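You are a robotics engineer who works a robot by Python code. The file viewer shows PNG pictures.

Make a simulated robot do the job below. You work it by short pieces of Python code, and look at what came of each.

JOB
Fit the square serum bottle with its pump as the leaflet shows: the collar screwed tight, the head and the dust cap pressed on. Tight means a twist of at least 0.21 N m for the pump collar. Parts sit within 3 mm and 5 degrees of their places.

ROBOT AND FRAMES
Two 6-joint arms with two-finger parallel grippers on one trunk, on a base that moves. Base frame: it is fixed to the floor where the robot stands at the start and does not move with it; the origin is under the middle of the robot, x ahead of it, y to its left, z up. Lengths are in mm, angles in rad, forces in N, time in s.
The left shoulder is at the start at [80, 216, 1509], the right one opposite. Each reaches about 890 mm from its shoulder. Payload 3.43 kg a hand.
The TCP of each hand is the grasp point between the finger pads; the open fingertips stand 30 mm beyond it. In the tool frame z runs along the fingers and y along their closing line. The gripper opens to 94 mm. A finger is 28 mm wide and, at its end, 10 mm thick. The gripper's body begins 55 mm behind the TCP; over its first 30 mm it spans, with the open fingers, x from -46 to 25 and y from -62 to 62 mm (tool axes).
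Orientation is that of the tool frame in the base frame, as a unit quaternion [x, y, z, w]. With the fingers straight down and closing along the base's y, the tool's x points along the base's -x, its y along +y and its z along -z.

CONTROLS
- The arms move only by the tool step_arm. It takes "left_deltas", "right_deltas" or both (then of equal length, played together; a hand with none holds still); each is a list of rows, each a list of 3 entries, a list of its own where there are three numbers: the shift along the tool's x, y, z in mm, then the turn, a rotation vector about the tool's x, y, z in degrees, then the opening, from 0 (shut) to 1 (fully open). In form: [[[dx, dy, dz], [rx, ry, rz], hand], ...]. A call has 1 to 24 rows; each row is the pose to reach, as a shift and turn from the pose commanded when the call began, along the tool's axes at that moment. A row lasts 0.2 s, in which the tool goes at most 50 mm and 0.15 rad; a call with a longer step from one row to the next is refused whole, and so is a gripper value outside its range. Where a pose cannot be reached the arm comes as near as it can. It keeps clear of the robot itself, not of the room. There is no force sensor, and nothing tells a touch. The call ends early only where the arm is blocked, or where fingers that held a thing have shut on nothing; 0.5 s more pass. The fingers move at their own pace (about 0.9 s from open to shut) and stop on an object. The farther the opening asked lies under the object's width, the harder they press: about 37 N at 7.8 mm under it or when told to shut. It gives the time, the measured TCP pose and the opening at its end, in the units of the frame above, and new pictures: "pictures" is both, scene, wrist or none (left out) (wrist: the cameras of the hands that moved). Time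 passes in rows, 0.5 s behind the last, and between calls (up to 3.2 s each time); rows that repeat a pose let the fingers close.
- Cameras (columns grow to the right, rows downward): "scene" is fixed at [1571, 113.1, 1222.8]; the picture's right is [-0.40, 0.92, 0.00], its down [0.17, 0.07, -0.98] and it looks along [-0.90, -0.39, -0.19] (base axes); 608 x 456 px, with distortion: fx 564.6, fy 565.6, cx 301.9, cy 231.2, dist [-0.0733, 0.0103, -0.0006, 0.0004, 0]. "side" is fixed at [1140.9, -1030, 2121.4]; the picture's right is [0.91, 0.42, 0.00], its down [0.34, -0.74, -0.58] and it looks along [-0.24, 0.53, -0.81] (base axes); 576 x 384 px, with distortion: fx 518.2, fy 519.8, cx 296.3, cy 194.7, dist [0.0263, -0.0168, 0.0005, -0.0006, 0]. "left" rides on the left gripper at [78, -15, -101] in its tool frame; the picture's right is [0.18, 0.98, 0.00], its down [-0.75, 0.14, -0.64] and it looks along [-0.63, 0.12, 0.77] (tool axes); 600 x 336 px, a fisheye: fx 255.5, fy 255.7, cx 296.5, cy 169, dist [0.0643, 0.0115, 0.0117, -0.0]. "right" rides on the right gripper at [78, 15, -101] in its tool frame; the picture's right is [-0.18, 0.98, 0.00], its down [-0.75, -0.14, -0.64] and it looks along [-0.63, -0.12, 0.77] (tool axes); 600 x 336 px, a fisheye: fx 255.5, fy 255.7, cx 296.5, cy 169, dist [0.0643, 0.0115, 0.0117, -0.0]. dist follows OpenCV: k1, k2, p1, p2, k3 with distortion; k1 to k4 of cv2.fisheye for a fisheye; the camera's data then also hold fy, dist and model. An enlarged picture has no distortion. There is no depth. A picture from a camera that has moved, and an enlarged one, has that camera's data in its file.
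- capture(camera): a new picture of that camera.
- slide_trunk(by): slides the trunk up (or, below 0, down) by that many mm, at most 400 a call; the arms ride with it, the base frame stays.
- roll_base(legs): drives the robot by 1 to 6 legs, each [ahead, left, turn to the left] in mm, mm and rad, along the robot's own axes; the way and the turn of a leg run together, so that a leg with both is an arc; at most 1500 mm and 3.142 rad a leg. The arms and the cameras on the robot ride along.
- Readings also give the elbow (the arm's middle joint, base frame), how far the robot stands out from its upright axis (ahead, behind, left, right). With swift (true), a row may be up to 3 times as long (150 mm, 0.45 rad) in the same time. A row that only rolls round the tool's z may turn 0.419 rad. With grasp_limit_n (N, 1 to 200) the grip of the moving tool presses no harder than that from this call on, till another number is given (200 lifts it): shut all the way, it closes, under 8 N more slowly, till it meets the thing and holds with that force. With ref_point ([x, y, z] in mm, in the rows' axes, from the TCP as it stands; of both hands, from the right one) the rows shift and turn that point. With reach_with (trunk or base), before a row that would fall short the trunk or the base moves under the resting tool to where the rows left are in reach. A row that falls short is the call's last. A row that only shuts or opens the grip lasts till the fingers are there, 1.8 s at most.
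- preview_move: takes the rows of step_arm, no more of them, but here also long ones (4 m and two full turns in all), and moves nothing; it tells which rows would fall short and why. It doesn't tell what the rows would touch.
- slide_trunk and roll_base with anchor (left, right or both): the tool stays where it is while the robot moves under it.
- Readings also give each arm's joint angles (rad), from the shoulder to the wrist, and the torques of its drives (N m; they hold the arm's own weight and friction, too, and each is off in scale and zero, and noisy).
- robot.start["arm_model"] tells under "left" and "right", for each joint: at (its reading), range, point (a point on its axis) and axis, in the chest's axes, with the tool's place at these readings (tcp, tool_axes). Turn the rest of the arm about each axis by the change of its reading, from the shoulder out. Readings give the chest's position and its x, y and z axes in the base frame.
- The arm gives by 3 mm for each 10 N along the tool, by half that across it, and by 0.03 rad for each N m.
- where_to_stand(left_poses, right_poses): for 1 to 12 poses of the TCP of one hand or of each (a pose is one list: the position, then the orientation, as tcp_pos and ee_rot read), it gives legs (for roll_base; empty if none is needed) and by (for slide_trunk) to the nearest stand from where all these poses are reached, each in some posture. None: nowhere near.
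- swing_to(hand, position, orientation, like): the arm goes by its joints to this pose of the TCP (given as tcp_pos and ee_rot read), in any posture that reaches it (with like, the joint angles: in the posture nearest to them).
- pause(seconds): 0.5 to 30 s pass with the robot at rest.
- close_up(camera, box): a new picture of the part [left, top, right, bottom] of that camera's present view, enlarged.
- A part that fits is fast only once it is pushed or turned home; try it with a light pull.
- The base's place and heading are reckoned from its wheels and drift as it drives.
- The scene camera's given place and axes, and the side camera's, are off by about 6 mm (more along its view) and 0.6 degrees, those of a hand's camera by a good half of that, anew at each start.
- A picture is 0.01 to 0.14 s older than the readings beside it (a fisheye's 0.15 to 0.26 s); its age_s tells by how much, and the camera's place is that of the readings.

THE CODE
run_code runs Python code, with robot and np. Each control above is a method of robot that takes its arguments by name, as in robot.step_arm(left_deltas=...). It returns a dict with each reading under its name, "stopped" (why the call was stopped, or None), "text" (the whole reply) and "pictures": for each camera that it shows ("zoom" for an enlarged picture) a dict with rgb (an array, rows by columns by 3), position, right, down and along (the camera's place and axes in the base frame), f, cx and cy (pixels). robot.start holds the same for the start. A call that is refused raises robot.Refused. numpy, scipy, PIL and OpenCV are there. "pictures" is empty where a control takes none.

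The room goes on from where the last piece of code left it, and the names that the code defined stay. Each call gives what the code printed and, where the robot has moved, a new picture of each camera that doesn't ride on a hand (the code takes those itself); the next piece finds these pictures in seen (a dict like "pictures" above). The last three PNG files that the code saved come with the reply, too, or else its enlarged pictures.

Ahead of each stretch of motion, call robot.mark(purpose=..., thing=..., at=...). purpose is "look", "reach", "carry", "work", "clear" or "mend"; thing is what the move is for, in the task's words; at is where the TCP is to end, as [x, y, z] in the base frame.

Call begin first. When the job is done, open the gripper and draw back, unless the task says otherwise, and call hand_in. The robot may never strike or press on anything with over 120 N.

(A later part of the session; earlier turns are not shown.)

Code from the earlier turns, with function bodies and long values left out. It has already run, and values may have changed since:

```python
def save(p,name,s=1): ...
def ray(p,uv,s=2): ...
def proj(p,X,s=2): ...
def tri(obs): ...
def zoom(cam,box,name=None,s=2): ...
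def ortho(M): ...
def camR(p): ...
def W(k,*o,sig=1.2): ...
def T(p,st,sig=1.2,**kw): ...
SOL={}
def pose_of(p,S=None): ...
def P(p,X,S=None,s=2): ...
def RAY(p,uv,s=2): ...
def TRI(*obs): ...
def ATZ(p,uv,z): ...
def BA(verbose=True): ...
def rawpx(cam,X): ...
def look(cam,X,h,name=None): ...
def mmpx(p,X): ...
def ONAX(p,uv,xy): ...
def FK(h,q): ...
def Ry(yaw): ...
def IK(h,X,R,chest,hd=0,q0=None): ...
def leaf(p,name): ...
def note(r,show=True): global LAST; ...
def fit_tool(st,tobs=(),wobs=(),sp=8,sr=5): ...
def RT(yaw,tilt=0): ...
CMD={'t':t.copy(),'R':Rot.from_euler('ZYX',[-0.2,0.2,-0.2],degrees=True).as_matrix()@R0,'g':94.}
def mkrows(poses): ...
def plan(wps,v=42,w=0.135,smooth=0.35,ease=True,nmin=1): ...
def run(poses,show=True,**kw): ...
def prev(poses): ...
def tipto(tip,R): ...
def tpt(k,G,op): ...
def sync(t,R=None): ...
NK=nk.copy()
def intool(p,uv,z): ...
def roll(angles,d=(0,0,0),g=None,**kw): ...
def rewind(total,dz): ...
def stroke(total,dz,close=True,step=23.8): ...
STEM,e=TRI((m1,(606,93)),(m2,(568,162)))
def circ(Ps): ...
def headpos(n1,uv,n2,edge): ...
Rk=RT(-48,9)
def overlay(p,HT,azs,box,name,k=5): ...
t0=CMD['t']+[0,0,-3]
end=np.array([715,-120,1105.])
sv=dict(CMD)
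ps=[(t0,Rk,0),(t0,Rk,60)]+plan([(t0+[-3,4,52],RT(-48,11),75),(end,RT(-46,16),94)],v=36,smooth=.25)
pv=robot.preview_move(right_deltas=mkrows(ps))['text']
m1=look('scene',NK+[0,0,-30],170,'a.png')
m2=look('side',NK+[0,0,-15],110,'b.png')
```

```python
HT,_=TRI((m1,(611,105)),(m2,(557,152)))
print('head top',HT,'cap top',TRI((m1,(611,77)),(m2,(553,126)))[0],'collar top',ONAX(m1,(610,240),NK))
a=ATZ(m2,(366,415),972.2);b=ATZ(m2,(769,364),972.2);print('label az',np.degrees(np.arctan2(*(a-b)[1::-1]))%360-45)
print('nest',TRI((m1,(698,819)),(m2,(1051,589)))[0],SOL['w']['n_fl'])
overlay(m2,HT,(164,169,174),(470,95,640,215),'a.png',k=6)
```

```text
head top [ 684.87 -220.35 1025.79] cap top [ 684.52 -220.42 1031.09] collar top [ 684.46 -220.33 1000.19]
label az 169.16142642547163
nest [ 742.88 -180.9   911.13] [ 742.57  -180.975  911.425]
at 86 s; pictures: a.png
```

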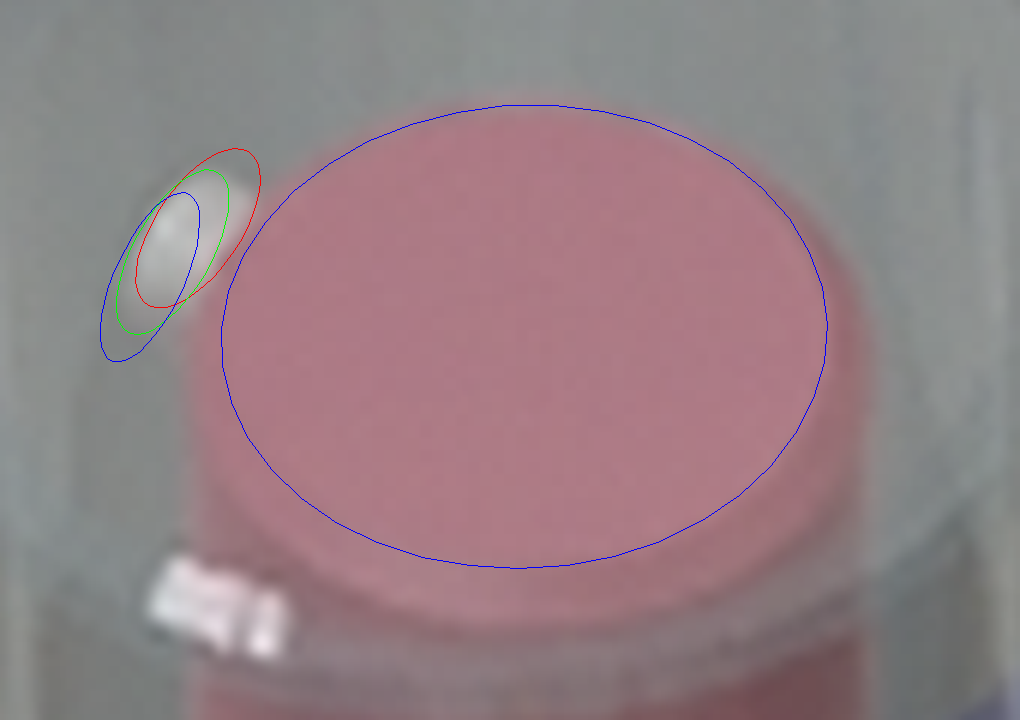

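Request:
hand_in()

```text
Handed in.
```

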